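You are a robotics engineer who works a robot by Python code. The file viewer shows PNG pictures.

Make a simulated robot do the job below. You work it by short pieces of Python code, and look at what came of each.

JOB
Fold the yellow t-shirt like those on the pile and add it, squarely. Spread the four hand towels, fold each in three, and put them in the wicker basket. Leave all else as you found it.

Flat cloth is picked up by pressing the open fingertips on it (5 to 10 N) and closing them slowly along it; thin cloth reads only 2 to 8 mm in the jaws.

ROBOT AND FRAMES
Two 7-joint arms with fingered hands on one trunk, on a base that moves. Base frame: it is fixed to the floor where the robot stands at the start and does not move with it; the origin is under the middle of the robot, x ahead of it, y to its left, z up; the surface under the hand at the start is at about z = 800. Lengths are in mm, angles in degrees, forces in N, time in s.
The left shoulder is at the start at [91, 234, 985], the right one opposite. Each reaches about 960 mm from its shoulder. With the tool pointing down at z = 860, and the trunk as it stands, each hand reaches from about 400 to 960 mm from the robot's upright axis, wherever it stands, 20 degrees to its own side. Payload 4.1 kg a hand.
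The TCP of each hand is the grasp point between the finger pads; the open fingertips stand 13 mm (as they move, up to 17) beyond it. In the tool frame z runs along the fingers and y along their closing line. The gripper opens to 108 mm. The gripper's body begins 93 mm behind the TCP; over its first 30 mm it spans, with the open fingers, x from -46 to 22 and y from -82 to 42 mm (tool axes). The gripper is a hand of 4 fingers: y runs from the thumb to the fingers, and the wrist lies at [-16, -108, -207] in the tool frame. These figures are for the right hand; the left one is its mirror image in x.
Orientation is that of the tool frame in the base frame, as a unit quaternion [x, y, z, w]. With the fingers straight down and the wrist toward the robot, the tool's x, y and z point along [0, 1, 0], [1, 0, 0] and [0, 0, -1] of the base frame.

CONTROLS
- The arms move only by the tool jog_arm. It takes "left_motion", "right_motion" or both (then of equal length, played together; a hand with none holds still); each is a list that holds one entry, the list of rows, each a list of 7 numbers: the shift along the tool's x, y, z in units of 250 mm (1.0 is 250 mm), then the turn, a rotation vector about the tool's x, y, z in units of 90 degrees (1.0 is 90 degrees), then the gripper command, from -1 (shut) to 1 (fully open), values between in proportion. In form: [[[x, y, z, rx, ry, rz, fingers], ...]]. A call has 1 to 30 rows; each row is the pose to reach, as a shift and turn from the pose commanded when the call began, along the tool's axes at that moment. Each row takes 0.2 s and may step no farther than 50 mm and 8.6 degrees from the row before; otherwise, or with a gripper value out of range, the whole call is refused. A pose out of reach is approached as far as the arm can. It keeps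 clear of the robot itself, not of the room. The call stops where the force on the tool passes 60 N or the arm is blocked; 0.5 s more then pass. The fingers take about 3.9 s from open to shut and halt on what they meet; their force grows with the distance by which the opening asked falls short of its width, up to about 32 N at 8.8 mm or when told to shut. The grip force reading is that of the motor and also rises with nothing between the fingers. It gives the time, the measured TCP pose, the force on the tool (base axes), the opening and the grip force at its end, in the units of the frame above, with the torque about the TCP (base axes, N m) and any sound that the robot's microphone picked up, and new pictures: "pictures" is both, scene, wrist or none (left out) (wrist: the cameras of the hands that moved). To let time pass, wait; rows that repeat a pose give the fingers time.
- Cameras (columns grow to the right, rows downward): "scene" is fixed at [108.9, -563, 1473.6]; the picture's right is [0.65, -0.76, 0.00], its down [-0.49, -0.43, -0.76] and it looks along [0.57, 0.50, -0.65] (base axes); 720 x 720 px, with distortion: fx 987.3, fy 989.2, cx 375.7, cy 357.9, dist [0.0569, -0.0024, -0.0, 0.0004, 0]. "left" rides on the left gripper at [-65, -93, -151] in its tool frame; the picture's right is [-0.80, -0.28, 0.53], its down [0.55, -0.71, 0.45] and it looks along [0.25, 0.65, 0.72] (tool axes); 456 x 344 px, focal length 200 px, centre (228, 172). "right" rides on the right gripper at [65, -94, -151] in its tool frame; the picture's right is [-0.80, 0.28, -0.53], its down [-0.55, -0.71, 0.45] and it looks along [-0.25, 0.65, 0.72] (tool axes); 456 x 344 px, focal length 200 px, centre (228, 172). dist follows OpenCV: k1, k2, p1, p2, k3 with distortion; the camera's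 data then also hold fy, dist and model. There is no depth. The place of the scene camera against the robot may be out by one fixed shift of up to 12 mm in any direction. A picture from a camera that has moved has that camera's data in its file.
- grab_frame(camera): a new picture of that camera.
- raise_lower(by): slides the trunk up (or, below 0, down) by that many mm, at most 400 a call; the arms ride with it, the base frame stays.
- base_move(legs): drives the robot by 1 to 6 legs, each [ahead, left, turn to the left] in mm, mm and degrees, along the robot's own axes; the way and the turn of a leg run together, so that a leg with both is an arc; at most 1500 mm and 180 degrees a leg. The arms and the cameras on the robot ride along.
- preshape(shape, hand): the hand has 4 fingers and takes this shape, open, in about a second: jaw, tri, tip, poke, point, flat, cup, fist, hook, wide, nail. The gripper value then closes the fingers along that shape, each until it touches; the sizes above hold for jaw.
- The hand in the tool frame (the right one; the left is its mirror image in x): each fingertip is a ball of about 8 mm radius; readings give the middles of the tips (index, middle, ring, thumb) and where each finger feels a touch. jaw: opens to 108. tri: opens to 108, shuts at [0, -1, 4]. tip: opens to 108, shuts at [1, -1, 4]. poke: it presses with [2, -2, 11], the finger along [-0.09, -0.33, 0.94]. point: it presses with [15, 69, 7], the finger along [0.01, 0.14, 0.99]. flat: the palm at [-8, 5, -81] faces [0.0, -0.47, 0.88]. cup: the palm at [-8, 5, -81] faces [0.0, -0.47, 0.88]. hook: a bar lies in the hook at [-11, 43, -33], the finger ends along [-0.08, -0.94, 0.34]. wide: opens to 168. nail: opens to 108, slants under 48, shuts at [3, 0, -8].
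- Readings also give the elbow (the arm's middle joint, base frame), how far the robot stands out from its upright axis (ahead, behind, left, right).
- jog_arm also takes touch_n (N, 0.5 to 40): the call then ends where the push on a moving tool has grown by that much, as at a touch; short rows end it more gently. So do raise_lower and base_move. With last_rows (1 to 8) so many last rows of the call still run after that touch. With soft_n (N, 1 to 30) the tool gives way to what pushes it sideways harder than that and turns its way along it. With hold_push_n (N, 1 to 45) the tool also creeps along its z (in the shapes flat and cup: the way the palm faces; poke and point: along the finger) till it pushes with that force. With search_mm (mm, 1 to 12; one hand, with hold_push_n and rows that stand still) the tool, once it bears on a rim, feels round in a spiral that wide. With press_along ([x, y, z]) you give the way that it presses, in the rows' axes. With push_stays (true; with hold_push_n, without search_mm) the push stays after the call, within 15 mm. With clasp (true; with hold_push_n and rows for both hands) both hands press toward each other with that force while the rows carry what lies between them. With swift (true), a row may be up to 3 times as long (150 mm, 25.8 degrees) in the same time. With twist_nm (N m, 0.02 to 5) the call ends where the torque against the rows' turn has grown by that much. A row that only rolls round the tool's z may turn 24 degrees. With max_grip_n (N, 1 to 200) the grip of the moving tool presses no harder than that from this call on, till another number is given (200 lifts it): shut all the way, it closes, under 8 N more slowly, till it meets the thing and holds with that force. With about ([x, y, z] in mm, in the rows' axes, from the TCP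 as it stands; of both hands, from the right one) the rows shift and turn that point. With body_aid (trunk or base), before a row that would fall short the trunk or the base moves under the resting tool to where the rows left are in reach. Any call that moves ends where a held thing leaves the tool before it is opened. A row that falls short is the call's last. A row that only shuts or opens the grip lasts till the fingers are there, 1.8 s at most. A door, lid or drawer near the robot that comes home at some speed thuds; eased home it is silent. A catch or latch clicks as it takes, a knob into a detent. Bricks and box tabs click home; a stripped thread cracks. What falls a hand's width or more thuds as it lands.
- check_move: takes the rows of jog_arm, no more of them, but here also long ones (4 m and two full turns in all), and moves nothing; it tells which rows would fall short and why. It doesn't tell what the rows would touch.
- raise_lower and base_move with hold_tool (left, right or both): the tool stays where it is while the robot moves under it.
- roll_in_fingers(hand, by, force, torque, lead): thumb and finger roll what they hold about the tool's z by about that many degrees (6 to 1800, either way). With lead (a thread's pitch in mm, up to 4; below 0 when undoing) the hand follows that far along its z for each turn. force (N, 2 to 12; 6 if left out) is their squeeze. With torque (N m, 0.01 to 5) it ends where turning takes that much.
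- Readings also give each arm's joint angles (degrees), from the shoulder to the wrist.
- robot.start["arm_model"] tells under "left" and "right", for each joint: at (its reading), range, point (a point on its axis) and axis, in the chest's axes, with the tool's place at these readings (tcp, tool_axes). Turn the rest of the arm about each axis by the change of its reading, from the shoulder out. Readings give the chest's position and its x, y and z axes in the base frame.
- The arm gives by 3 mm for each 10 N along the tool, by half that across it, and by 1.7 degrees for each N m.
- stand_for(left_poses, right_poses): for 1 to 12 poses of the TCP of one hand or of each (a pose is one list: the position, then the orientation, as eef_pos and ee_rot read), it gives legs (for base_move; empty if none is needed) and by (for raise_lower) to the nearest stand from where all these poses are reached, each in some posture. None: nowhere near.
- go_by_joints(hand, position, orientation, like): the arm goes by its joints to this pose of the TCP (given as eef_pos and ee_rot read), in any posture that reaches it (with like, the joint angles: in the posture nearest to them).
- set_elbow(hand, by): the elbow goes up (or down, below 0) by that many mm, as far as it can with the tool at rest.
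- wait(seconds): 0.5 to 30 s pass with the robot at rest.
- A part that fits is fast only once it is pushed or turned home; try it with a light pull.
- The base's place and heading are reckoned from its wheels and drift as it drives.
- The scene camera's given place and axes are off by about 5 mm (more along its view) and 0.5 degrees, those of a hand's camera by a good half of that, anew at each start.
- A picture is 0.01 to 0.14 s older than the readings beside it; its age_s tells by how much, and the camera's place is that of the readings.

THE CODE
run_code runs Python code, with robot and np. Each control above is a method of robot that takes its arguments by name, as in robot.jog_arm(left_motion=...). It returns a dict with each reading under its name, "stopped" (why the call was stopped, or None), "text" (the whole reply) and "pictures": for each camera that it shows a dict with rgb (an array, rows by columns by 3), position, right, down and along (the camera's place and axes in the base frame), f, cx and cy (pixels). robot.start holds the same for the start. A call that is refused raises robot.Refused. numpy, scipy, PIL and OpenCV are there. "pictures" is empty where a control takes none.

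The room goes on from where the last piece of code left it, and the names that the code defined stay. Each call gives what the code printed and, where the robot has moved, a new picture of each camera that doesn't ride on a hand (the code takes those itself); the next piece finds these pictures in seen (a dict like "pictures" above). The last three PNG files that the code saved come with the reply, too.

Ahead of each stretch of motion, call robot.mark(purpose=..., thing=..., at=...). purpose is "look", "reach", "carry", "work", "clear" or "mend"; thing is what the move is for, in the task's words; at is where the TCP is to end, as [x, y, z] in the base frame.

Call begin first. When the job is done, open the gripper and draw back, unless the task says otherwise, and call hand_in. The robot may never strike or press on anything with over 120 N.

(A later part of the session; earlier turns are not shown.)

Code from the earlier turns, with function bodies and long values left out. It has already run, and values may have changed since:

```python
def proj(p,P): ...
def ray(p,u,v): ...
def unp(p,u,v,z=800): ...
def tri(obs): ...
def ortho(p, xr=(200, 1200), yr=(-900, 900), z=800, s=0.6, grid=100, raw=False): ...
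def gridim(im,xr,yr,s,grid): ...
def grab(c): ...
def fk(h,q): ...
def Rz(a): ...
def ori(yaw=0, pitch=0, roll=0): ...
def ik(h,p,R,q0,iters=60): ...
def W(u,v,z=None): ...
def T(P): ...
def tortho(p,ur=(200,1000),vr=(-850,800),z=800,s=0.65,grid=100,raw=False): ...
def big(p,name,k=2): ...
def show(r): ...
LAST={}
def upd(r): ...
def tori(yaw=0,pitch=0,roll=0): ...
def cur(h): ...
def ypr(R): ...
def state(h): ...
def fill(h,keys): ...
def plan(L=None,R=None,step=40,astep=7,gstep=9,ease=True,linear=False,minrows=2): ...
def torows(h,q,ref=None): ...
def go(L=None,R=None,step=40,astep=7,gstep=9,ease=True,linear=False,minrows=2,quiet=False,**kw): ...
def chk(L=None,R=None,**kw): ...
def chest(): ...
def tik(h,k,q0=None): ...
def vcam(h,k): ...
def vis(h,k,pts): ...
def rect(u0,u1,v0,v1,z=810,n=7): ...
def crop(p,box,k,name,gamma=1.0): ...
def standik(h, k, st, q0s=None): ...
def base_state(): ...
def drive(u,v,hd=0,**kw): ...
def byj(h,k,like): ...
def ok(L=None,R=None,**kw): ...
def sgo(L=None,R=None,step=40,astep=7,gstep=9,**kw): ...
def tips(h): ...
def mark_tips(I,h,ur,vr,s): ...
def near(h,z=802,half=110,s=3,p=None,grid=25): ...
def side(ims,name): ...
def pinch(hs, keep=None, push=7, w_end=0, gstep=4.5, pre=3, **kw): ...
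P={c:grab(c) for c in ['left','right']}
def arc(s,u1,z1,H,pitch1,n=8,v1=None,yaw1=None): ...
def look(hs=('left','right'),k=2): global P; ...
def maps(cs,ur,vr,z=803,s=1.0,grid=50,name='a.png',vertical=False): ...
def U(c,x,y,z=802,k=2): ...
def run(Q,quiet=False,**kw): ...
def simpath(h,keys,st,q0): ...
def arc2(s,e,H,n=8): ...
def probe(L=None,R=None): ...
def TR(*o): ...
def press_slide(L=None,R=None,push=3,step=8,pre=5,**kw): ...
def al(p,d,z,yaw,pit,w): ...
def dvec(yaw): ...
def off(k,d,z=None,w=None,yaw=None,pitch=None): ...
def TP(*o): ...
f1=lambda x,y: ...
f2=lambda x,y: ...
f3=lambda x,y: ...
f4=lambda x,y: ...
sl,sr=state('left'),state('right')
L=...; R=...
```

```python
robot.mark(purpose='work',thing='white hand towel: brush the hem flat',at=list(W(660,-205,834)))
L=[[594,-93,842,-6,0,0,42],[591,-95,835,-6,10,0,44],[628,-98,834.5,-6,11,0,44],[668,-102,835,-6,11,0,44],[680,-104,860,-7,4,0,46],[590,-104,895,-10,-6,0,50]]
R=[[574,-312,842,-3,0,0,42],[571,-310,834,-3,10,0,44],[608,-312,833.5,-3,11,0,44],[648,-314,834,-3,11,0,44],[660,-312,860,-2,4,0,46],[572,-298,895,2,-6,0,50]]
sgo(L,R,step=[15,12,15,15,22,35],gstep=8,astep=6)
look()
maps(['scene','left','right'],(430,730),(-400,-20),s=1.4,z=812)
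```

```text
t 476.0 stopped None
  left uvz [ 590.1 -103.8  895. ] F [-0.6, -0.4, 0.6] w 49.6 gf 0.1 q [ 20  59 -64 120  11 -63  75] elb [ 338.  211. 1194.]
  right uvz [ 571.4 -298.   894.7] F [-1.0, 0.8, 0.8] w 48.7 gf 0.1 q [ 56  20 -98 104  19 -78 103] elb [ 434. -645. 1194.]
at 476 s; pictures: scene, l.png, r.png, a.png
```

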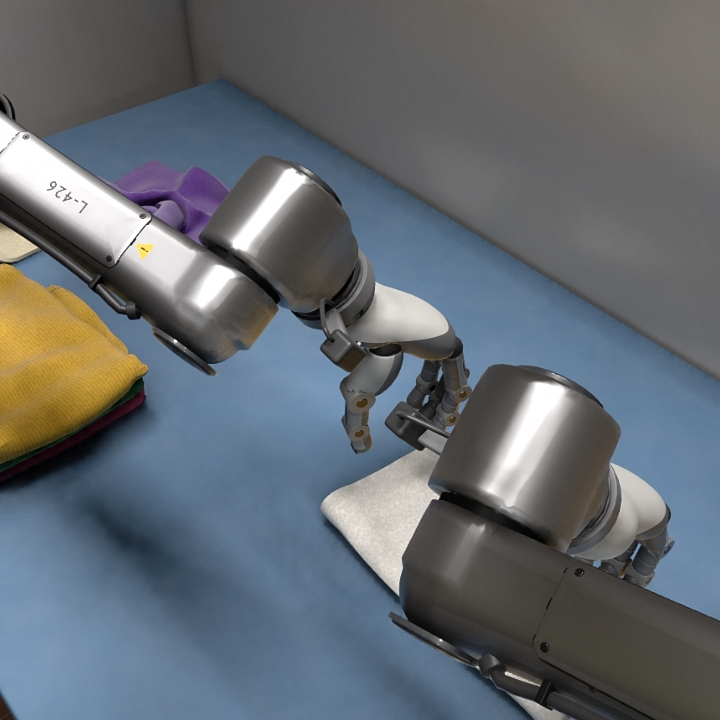

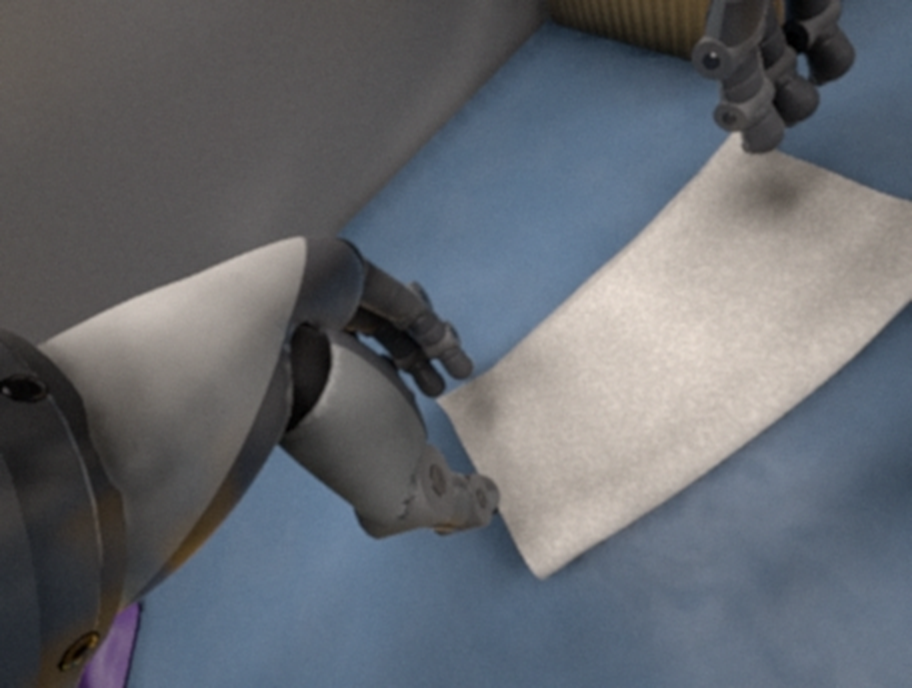

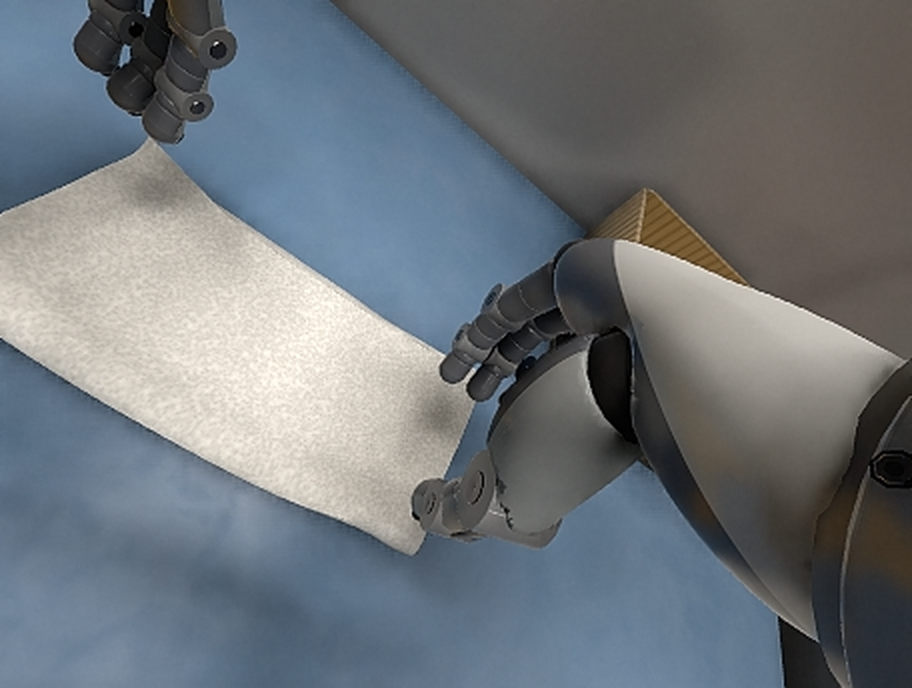

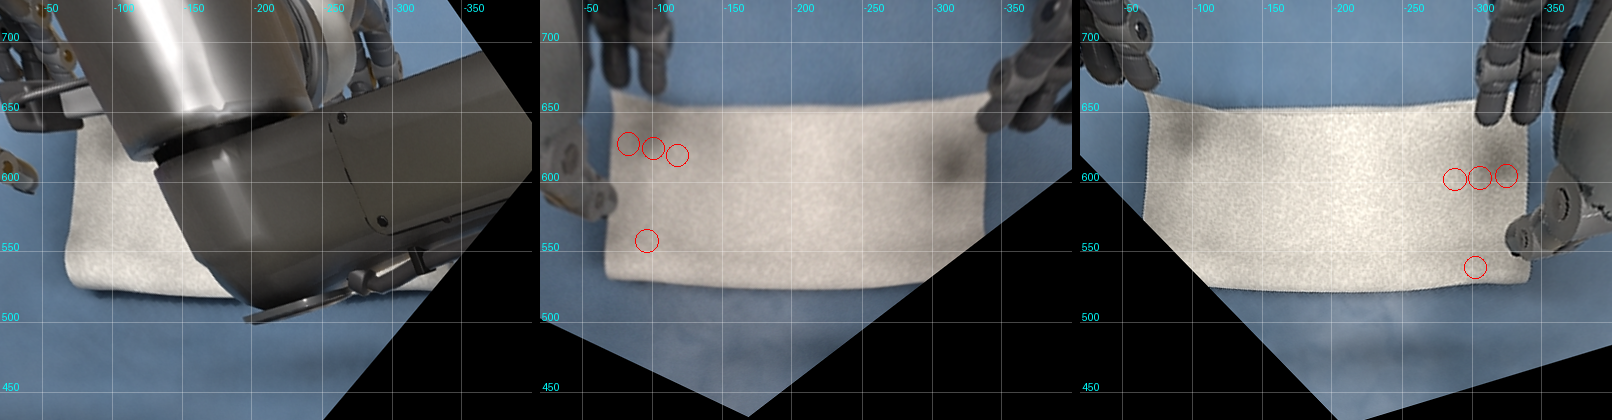

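```python
robot.mark(purpose='reach',thing='folded white hand towel, near fold',at=list(W(560,-203,825)))
L=[[563,-108,862,-6,3,0,50],[559,-109,828,-4,5,0,50]]
R=[[561,-297,862,4,3,0,50],[560,-297,828,4,5,0,50]]
sgo(L,R,step=[30,15])
r=pinch(['left','right'],keep={'left':0.8,'right':0.8},push=7,pre=3,max_grip_n=18)
sl,sr=state('left'),state('right'); print(sl.round(),sr.round())
if min(LAST['left_grip_width'],LAST['right_grip_width'])>8:
    robot.mark(purpose='carry',thing='folded white hand towel to the wicker basket',at=list(W(788,-560,853)))
    L=[[584,-110,852,-4,5,0],[615,-125,930,-6,7,0],[690,-250,1015,-10,9,0],[800,-440,1030,-14,10,0]]
    R=[[585,-297,852,4,5,0],[615,-313,930,6,7,0],[690,-438,1015,8,9,0],[800,-628,1030,10,10,0]]
    sgo(L,R,step=[14,28,38,38])
look()
```

```text
t 477.5 stopped None
  left uvz [ 559.5 -109.2  827.4] F [-0.7, -0.6, 0.9] w 49.8 gf 0.2 q [  6  50 -63 110 -18 -58  88] elb [ 267.  188. 1129.]
  right uvz [ 559.9 -296.8  827.8] F [-0.7, 1.2, 1.1] w 49.0 gf 0.1 q [  49   18 -105   94   -1  -73  109] elb [ 400. -637. 1149.]
t 481.4 stopped None
  left uvz [ 578.1 -111.5  819.5] F [-2.2, 0.7, 7.0] w 17.1 gf 17.8 q [  8  48 -63 107 -17 -56  87] elb [ 278.  179. 1125.]
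  right uvz [ 578.9 -295.3  820.6] F [-0.1, -1.1, 6.9] w 11.5 gf 17.9 q [  49   16 -104   90    0  -69  108] elb [ 402. -629. 1148.]
['left_fingertips: [[-8.6, 14.7, 4.9], [9.7, 15.5, 4.6], [26.6, 12.6, 0.5], [-0.8, -9.4, 1.6]]', 'right_fingertips: [[7.8, 10.5, 2.8], [-8.8, 12.2, 3.1], [-27.3, 9.7, 1.0], [1.9, -6.6, 1.0]]']
[ 578. -112.  820.   -4.    5.    0.    0.] [ 579. -295.  821.    4.    5.    0.    0.]
t 486.0 stopped None
  left uvz [ 800.2 -440.  1029.6] F [0.3, -0.2, -0.4] w 12.6 gf 18.0 q [ 54  18 -64  83  12 -70  71] elb [ 513.  -84. 1193.]
  right uvz [ 798.9 -628.5 1031.2] F [-0.2, 0.5, -0.1] w 7.8 gf 17.7 q [ 68  56 -96  90  24 -28  80] elb [ 388. -827. 1356.]
at 486 s; pictures: scene, l.png, r.png
```

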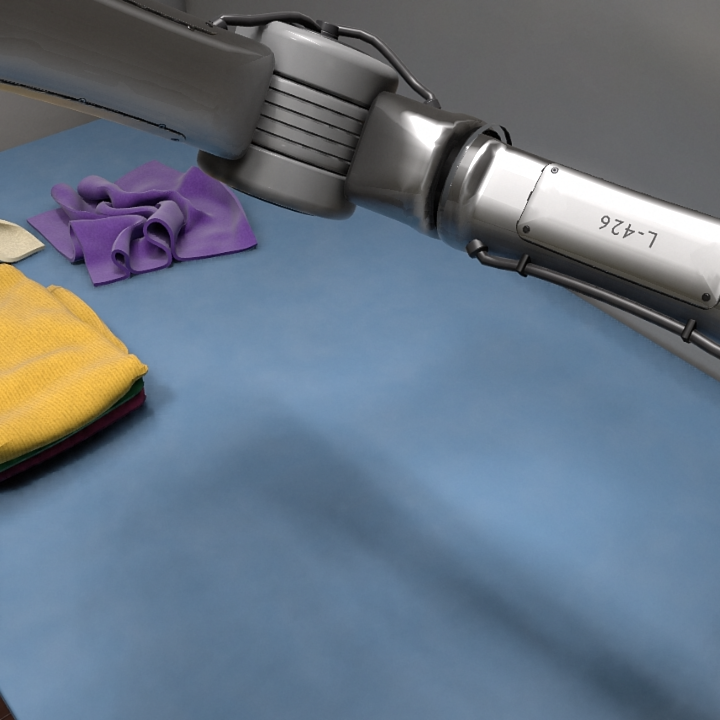

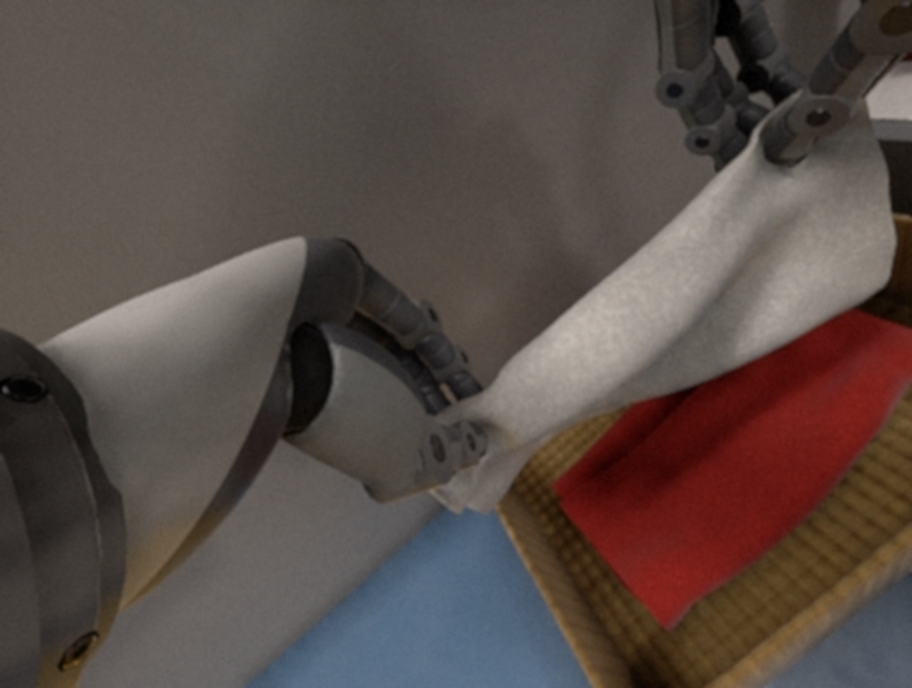

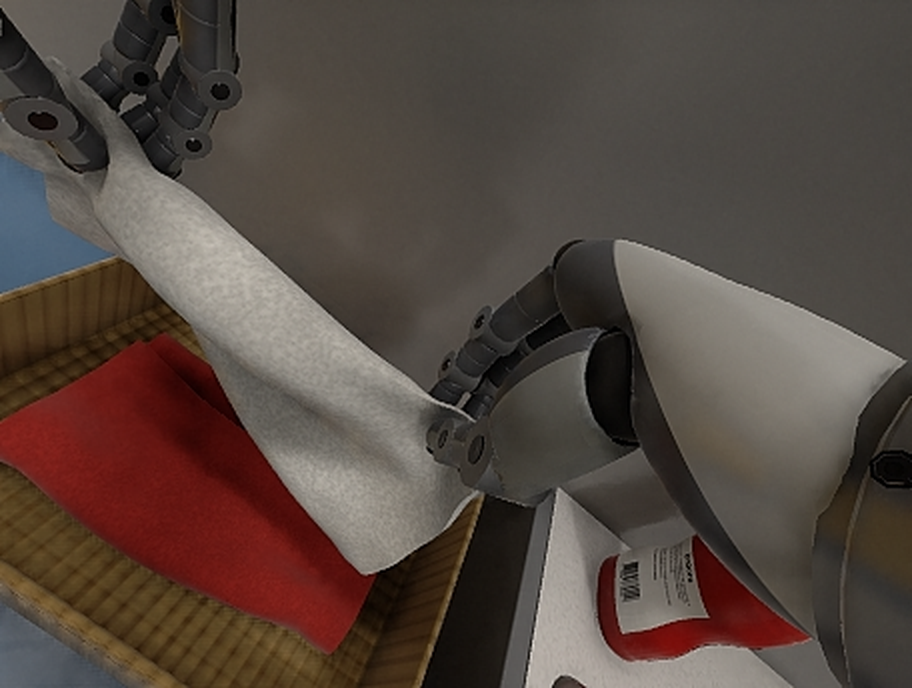

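```python
print(TR(('left',888,285),('right',365,575)),TR(('left',490,512),('right',52,215)),TR(('left',885,170),('right',475,495)))
crop(P['left'],(200,30,456,280),4,'a.png',0.8); crop(P['right'],(0,20,260,300),4,'b.png',0.8)
```

```text
(array([ 775., -662.,  905.]), array([0.7, 0.7])) (array([ 800., -410.,  962.]), array([0.2, 0.2])) (array([ 788., -662.,  996.]), array([13.5, 13.5]))
at 486 s; pictures: a.png, b.png
```

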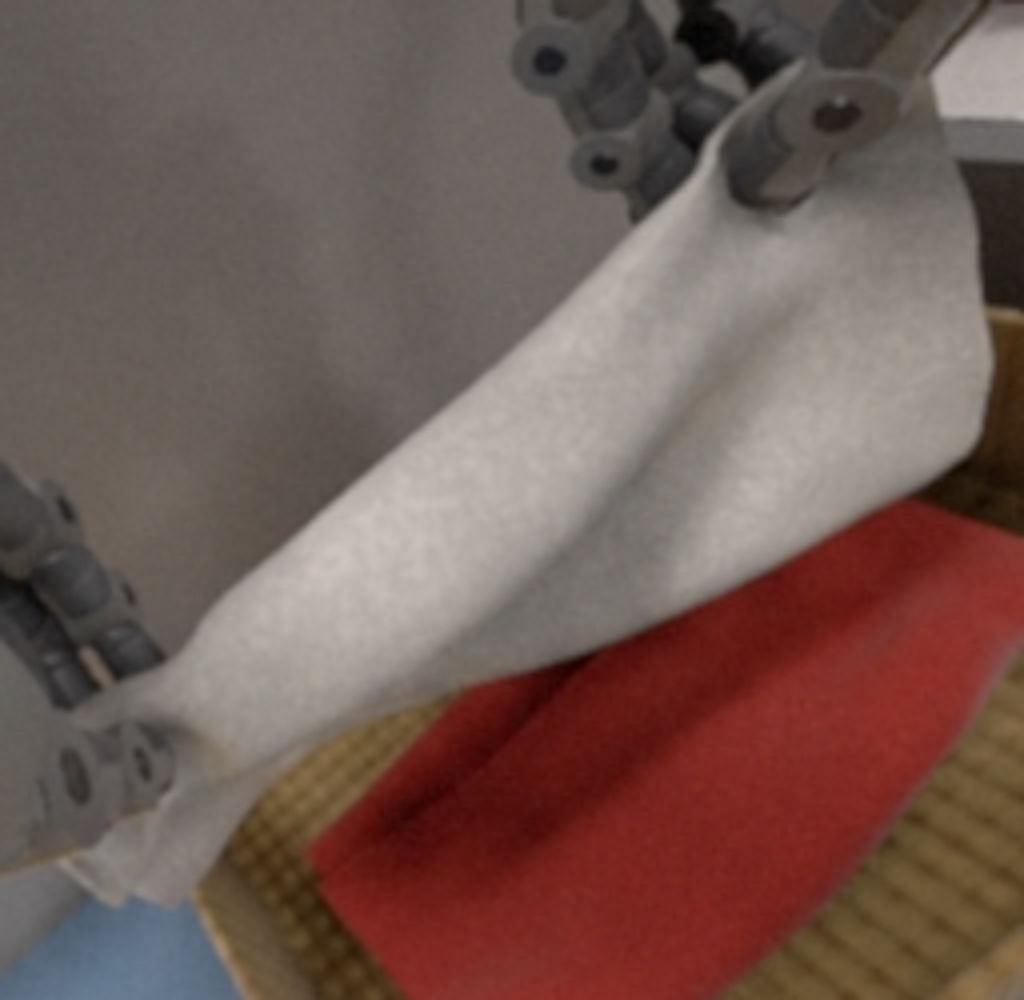

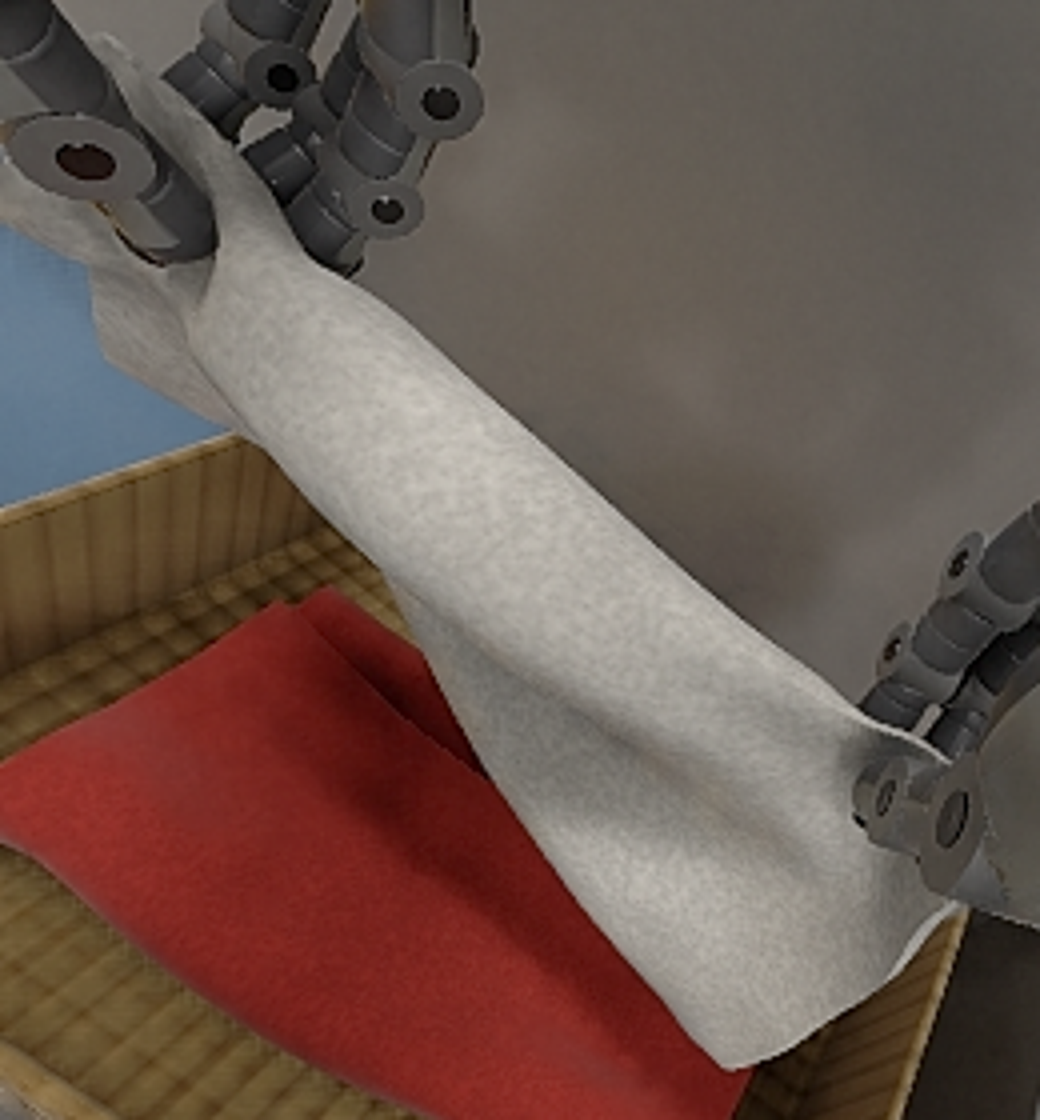

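```python
robot.mark(purpose='mend',thing='white hand towel: lay it back to grip all layers',at=list(W(565,-203,828)))
L=[[740,-300,1045,-12,9,0],[690,-130,985,-7,8,0],[672,-108,900,-5,8,0],[635,-108,865,-4,7,0],[600,-108,838,-4,5,0],[582,-108,828,-4,4,0]]
R=[[745,-488,1060,8,9,0],[705,-315,1020,5,8,0],[690,-291,940,4,8,0],[635,-294,895,4,7,0],[575,-294,845,4,5,0],[548,-293,828,4,4,0]]
sgo(L,R,step=[38,38,28,18,18,14])
look()
maps(['scene','left','right'],(430,730),(-400,-20),s=1.4,z=812)
```

```text
t 491.5 stopped None
  left uvz [ 582.1 -107.7  827.6] F [-1.4, -1.7, 2.5] w 9.5 gf 17.8 q [  7  48 -59 108 -14 -56  82] elb [ 271.  180. 1124.]
  right uvz [ 549.  -290.9  827.8] F [1.8, 1.9, 1.2] w 5.3 gf 17.9 q [  51   16 -108   95    0  -74  112] elb [ 409. -628. 1156.]
at 491 s; pictures: scene, l.png, r.png, a.png
```

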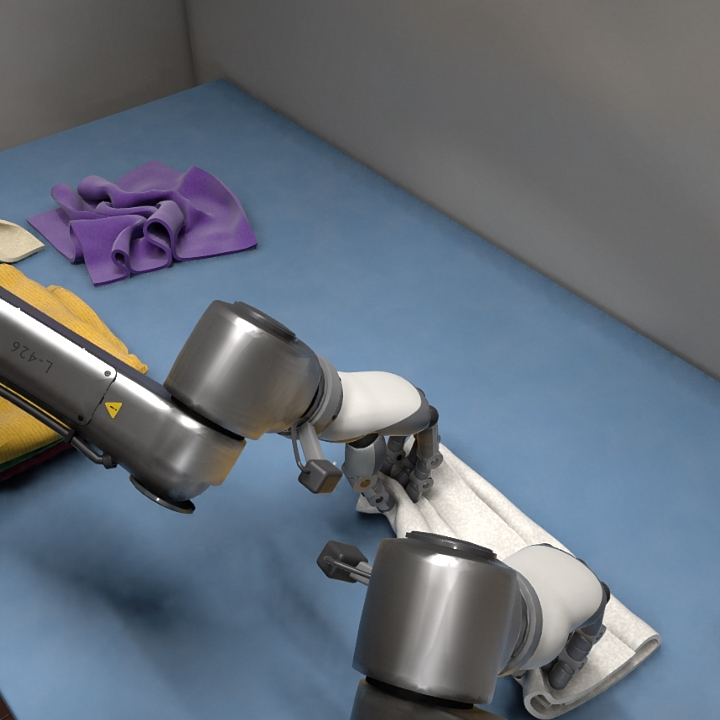

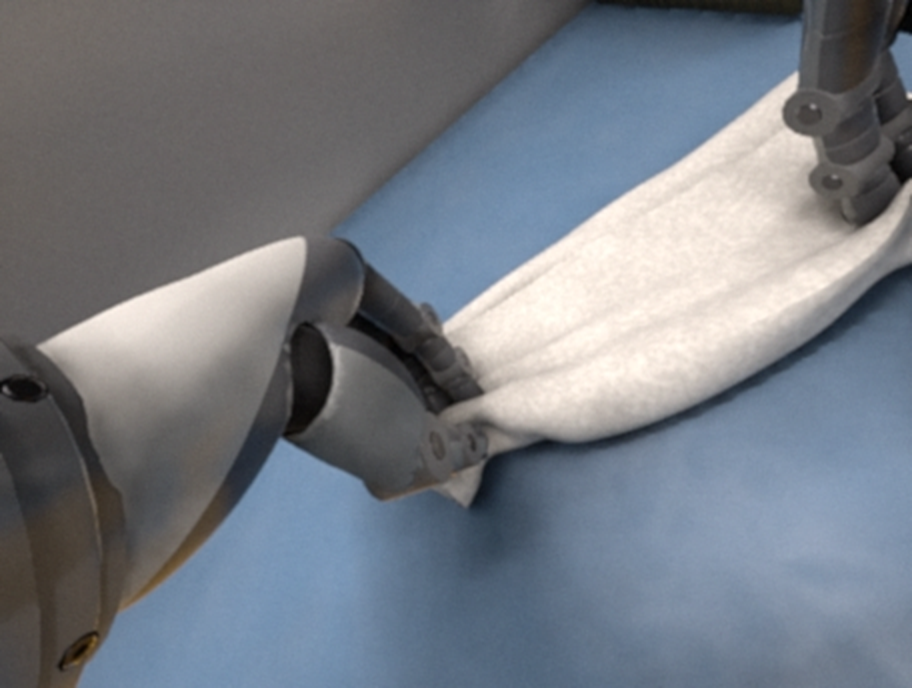

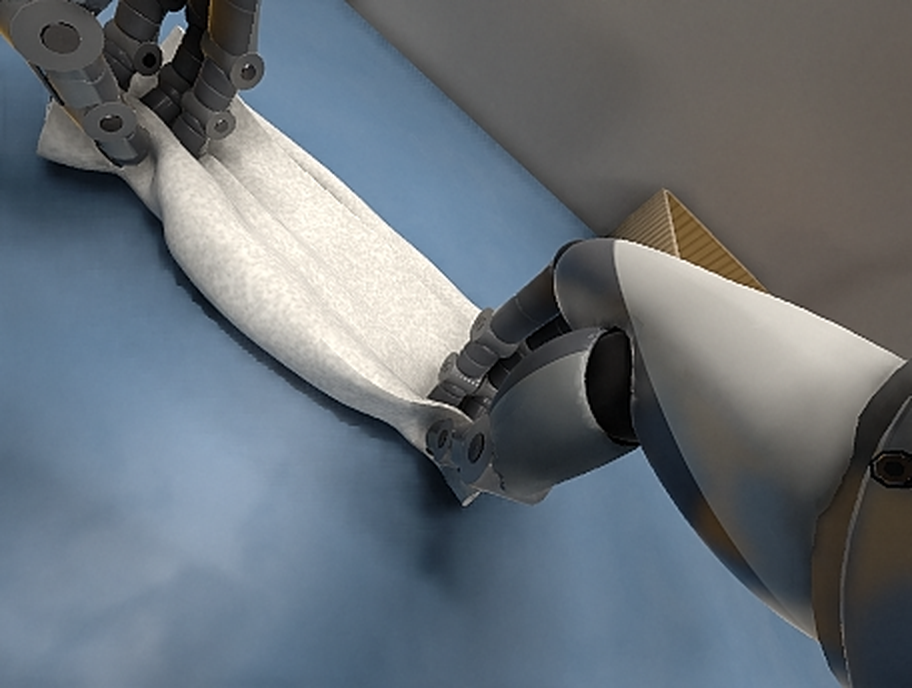

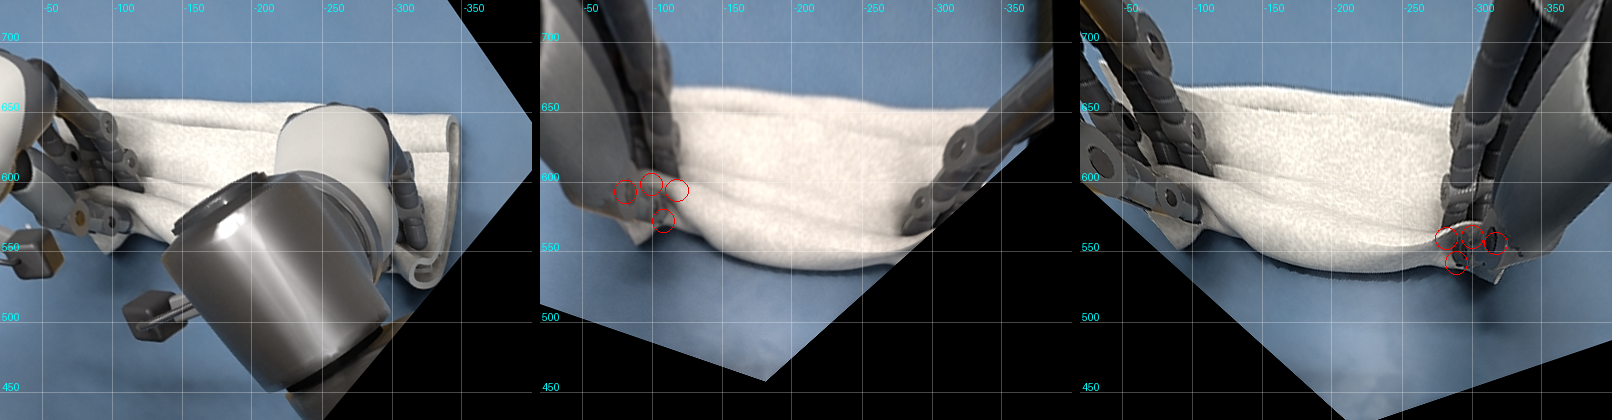

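```python
crop(P['scene'],(490,590,690,720),6,'a.png',1.6)
```

```text
at 491 s; pictures: a.png
```

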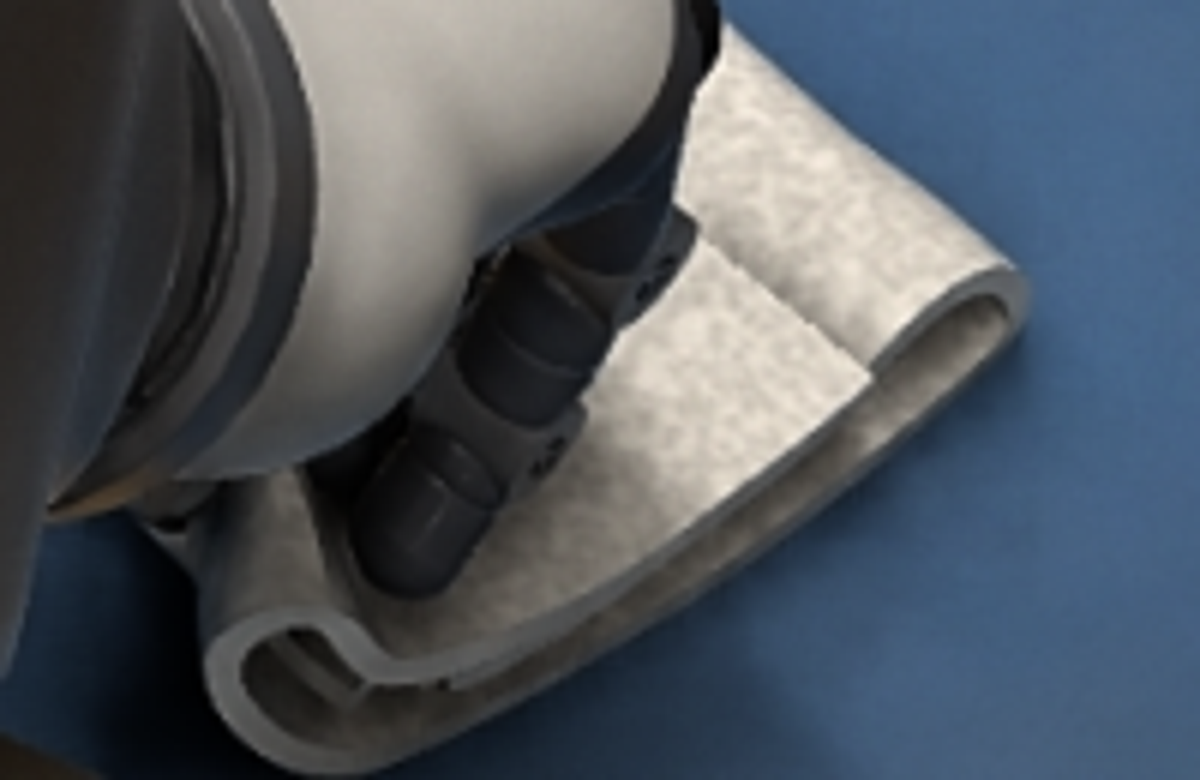

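```python
robot.mark(purpose='carry',thing='folded white hand towel to the wicker basket',at=list(W(768,-560,849)))
L=[[592,-108,850,-4,5,0],[630,-125,935,-6,8,0],[700,-250,1015,-10,10,0],[800,-435,1020,-14,12,0],[852,-466,940,-14,12,0]]
R=[[565,-292,855,4,5,0],[622,-308,965,6,9,0],[705,-433,1060,8,13,0],[815,-618,1070,10,17,0],[878,-649,985,10,18,0]]
sgo(L,R,step=[14,28,38,38,25])
look()
```

```text
t 497.3 stopped None
  left uvz [ 853.7 -465.2  939. ] F [-0.7, -1.8, 0.4] w 9.5 gf 17.9 q [ 54   6 -65  52   6 -50  72] elb [ 492. -157. 1176.]
  right uvz [ 878.9 -650.4  984. ] F [0.2, 2.9, 0.4] w 5.3 gf 18.5 q [ 61  44 -90  62  10 -12  85] elb [ 410. -777. 1281.]
at 497 s; pictures: scene, l.png, r.png
```

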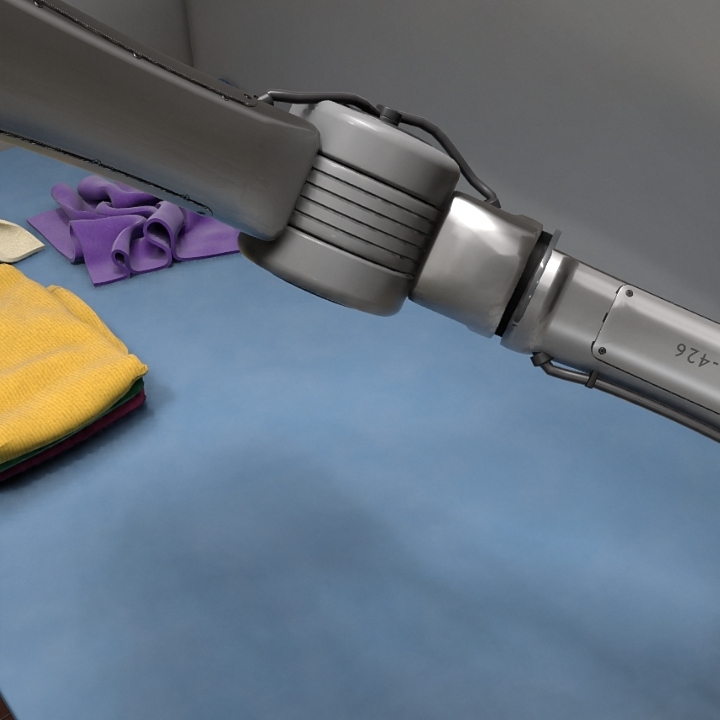

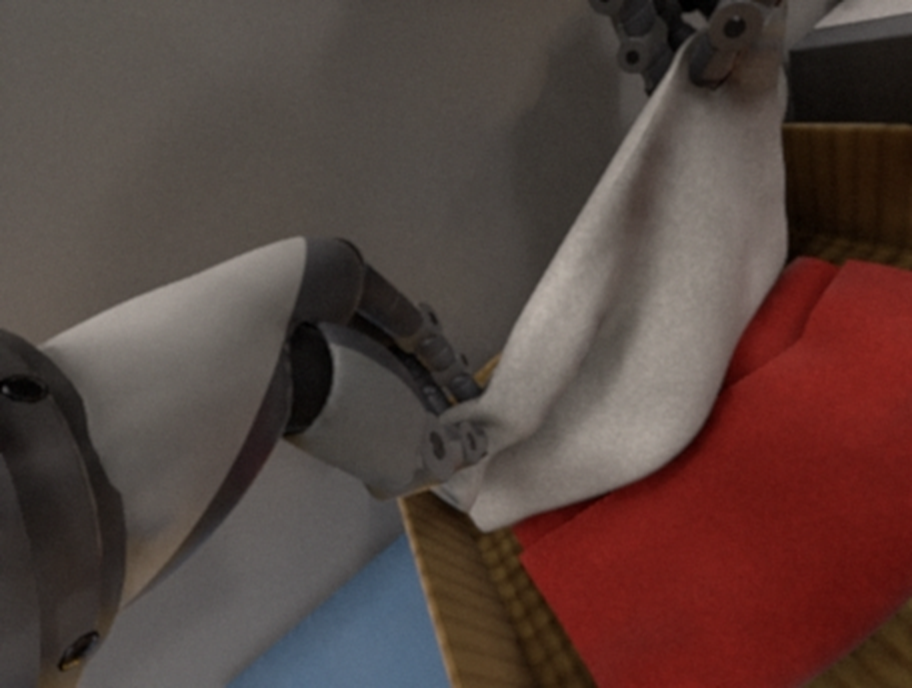

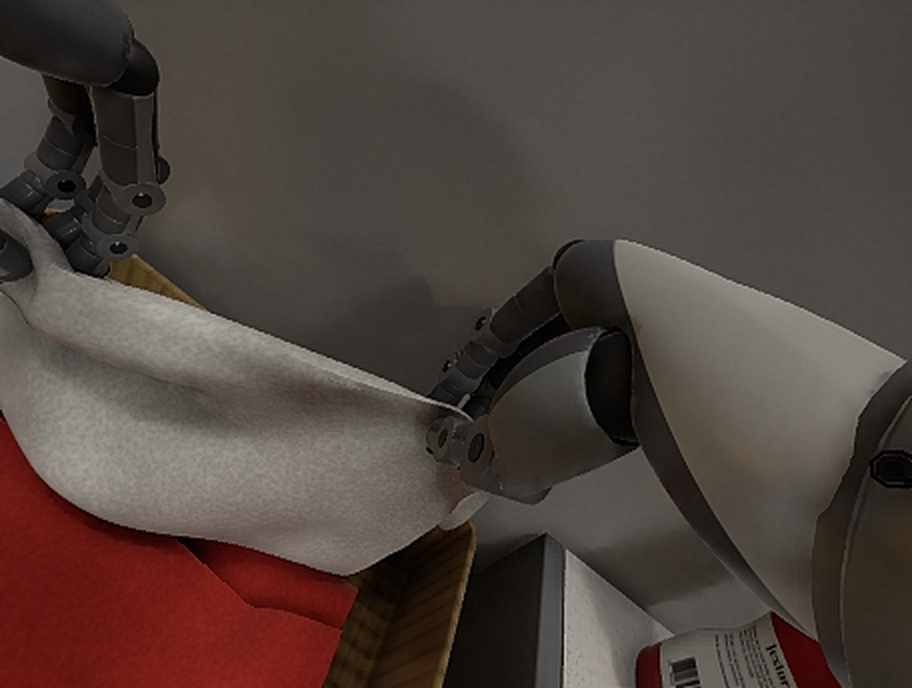

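```python
print(TR(('left',786,258),('right',348,575)))
# epipolar match along the lower silhouette
sl_=[(786,258),(760,305),(738,345),(720,395),(700,432),(665,465),(620,488),(560,505),(485,531)]
sr_=np.array([(348,575),(290,560),(235,543),(185,537),(130,530),(85,513),(45,485),(18,445),(0,410)],float)
dense=np.vstack([np.linspace(sr_[i],sr_[i+1],20) for i in range(len(sr_)-1)])
maps(['left','right'],(740,960),(-740,-380),s=2.2,z=850,grid=25)
for a in sl_:
    best=min(((TR(('left',*a),('right',*b))) for b in dense[::2]),key=lambda t:t[1][0]); print(a,best)
```

```text
(array([ 880., -677.,  833.]), array([0.1, 0.1]))
(786, 258) (array([ 880., -677.,  833.]), array([0.1, 0.1]))
(760, 305) (array([ 869., -642.,  829.]), array([0., 0.]))
(738, 345) (array([ 847., -602.,  849.]), array([0.1, 0.1]))
(720, 395) (array([ 836., -575.,  843.]), array([0., 0.]))
(700, 432) (array([ 844., -559.,  808.]), array([0.1, 0.1]))
(665, 465) (array([ 985., -565.,  509.]), array([0.1, 0.1]))
(620, 488) (array([ 827., -500.,  853.]), array([0.1, 0.1]))
(560, 505) (array([ 846., -468.,  837.]), array([4.6, 4.6]))
(485, 531) (array([ 626., -565., 1250.]), array([23.2, 23.2]))
at 497 s; pictures: a.png
```

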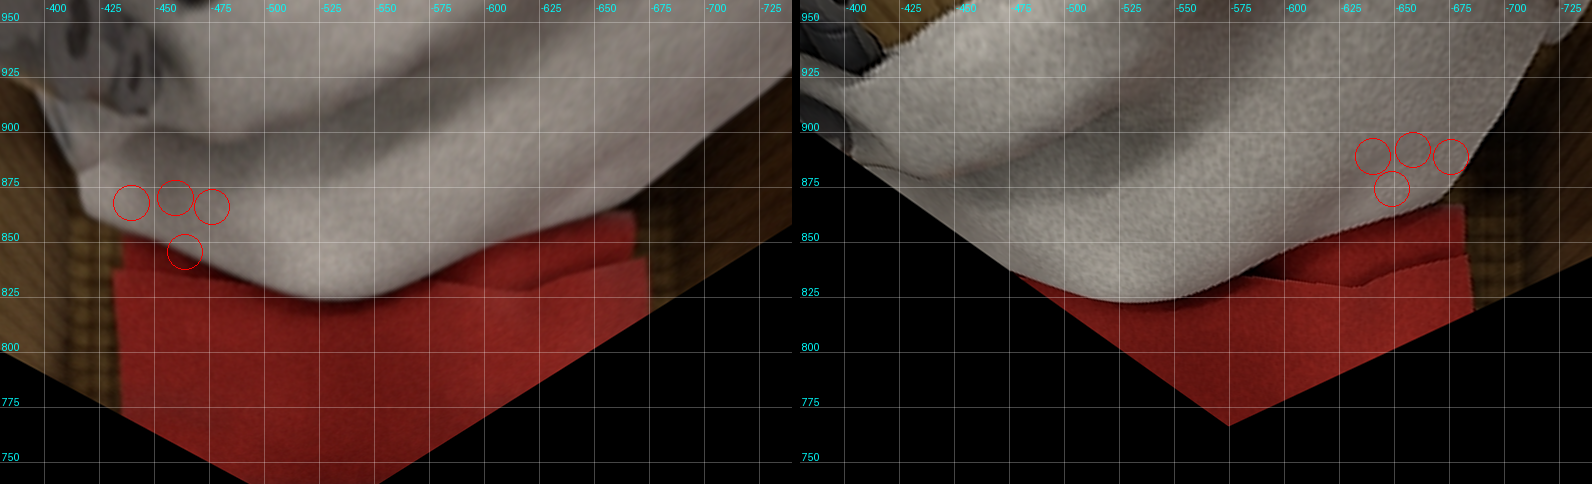

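```python
robot.mark(purpose='mend',thing='white hand towel: back to the table to even the fold',at=list(W(560,-203,828)))
L=[[830,-455,1005,-14,12,0],[750,-300,1030,-11,10,0],[700,-130,975,-7,8,0],[685,-108,900,-5,8,0],[640,-108,865,-4,7,0],[600,-108,838,-4,5,0],[575,-108,829,-4,4,0]]
R=[[850,-638,1055,10,16,0],[768,-484,1080,8,13,0],[715,-312,1035,5,10,0],[700,-288,965,4,9,0],[640,-290,905,4,7,0],[575,-292,848,4,5,0],[540,-292,829,4,4,0]]
sgo(L,R,step=[28,38,38,28,18,18,14])
look()
maps(['scene','left','right'],(430,730),(-400,-20),s=1.4,z=812)
crop(P['scene'],(490,590,690,720),5,'b.png',1.6)
```

```text
t 504.4 stopped None
  left uvz [ 576.3 -105.5  828.8] F [0.6, -2.7, 0.7] w 9.0 gf 18.2 q [  4  47 -56 109 -14 -57  80] elb [ 256.  178. 1117.]
  right uvz [ 539.9 -292.7  828.6] F [0.5, 3.9, -1.6] w 5.3 gf 17.6 q [  54   16 -112   97    2  -75  117] elb [ 423. -625. 1171.]
at 504 s; pictures: scene, r.png, a.png, b.png
```

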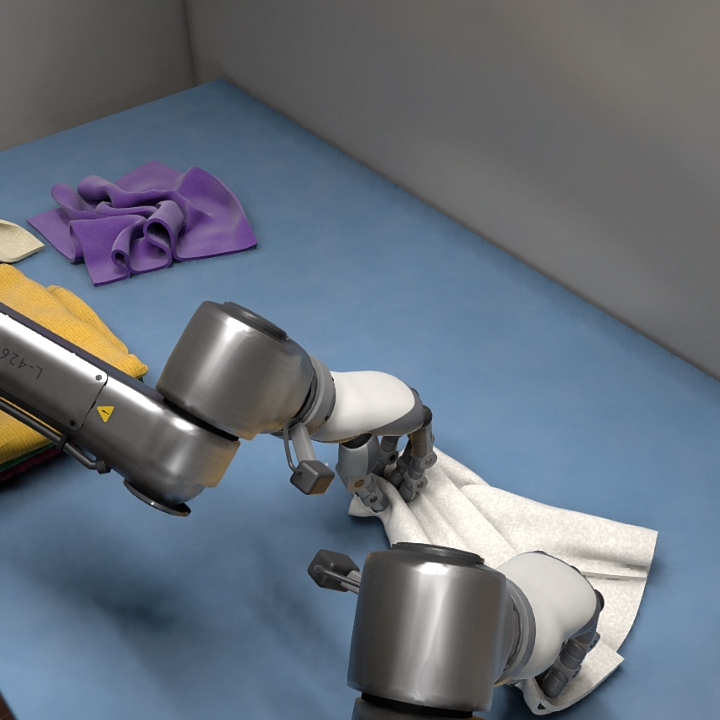

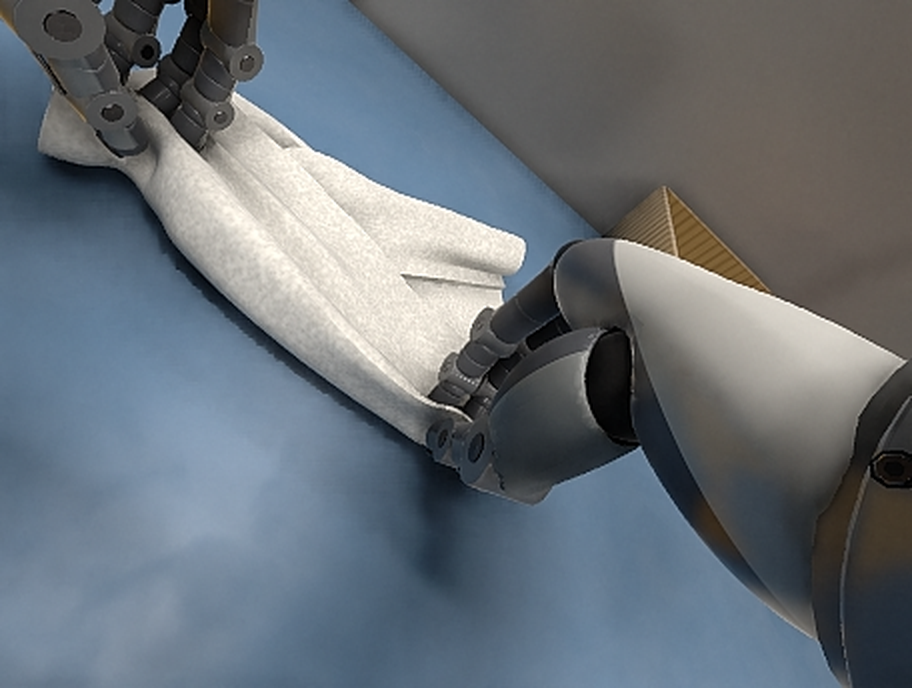

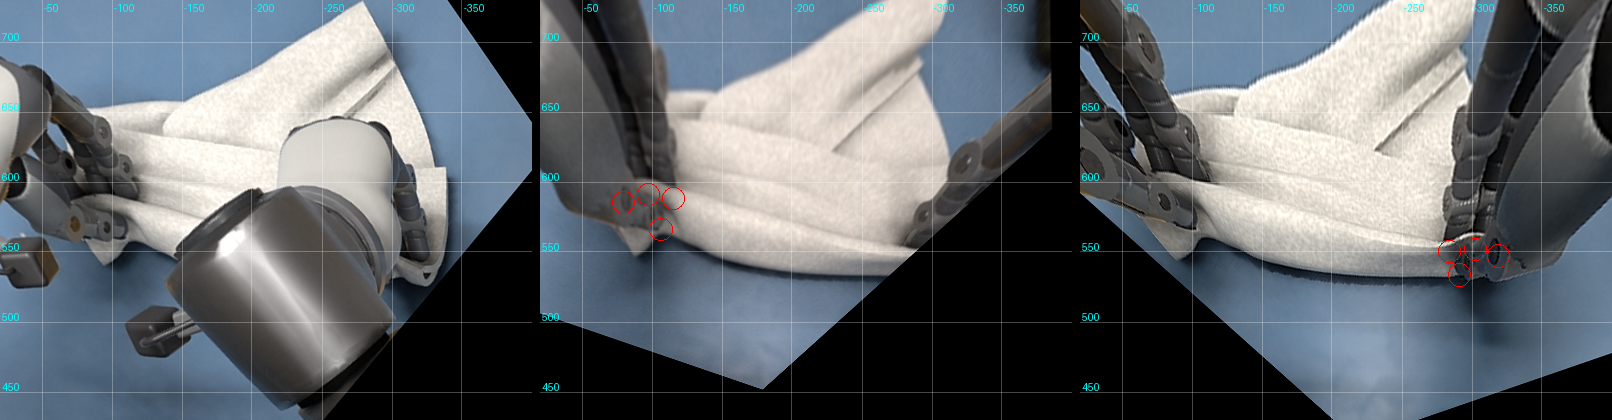

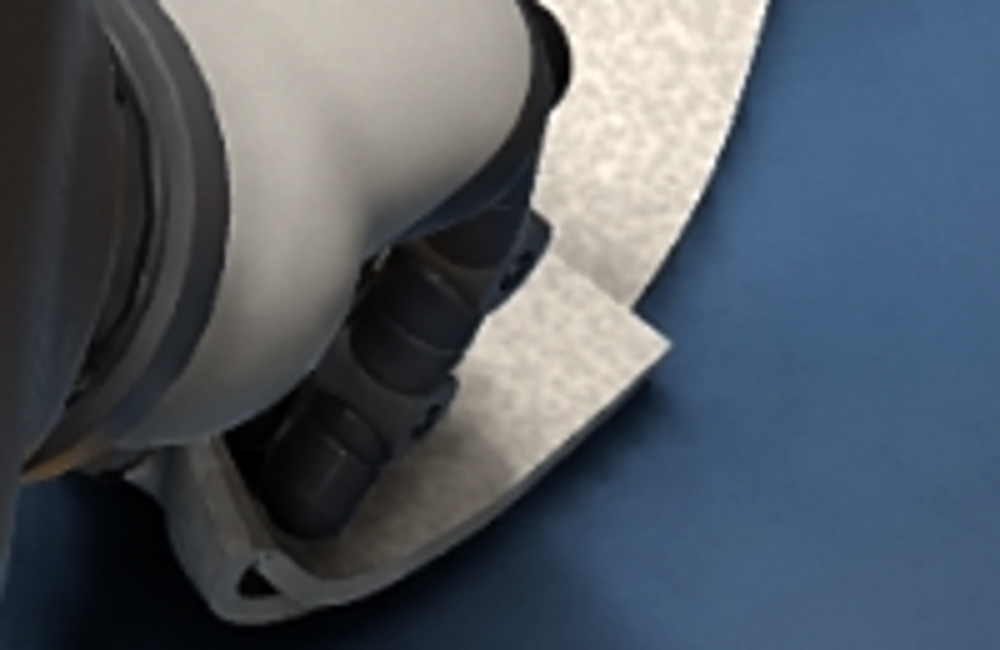

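```python
robot.mark(purpose='mend',thing='white hand towel: let go to open it again',at=list(W(600,-205,890)))
sl,sr=state('left'),state('right')
L=[off(sl,-8,831,42,pitch=2),off(sl,-4,860,42,pitch=0),[600,-98,895,-8,-6,0,40]]
R=[off(sr,0,831,42,pitch=2),off(sr,6,860,42,pitch=0),[575,-305,895,4,-6,0,40]]
sgo(L,R,step=[15,22,30],gstep=7)
look()
maps(['scene','left','right'],(480,760),(-380,-20),s=1.6,z=812)
```

```text
t 507.5 stopped None
  left uvz [ 600.6 -100.3  894.3] F [-1.0, 1.5, 0.7] w 39.2 gf 0.0 q [ 16  55 -57 119  12 -66  70] elb [ 323.  201. 1170.]
  right uvz [ 575.6 -305.2  894.2] F [-1.0, -0.7, -0.2] w 39.5 gf 0.0 q [  64   21 -105  105   22  -72  108] elb [ 459. -645. 1236.]
at 508 s; pictures: scene, l.png, r.png, a.png
```

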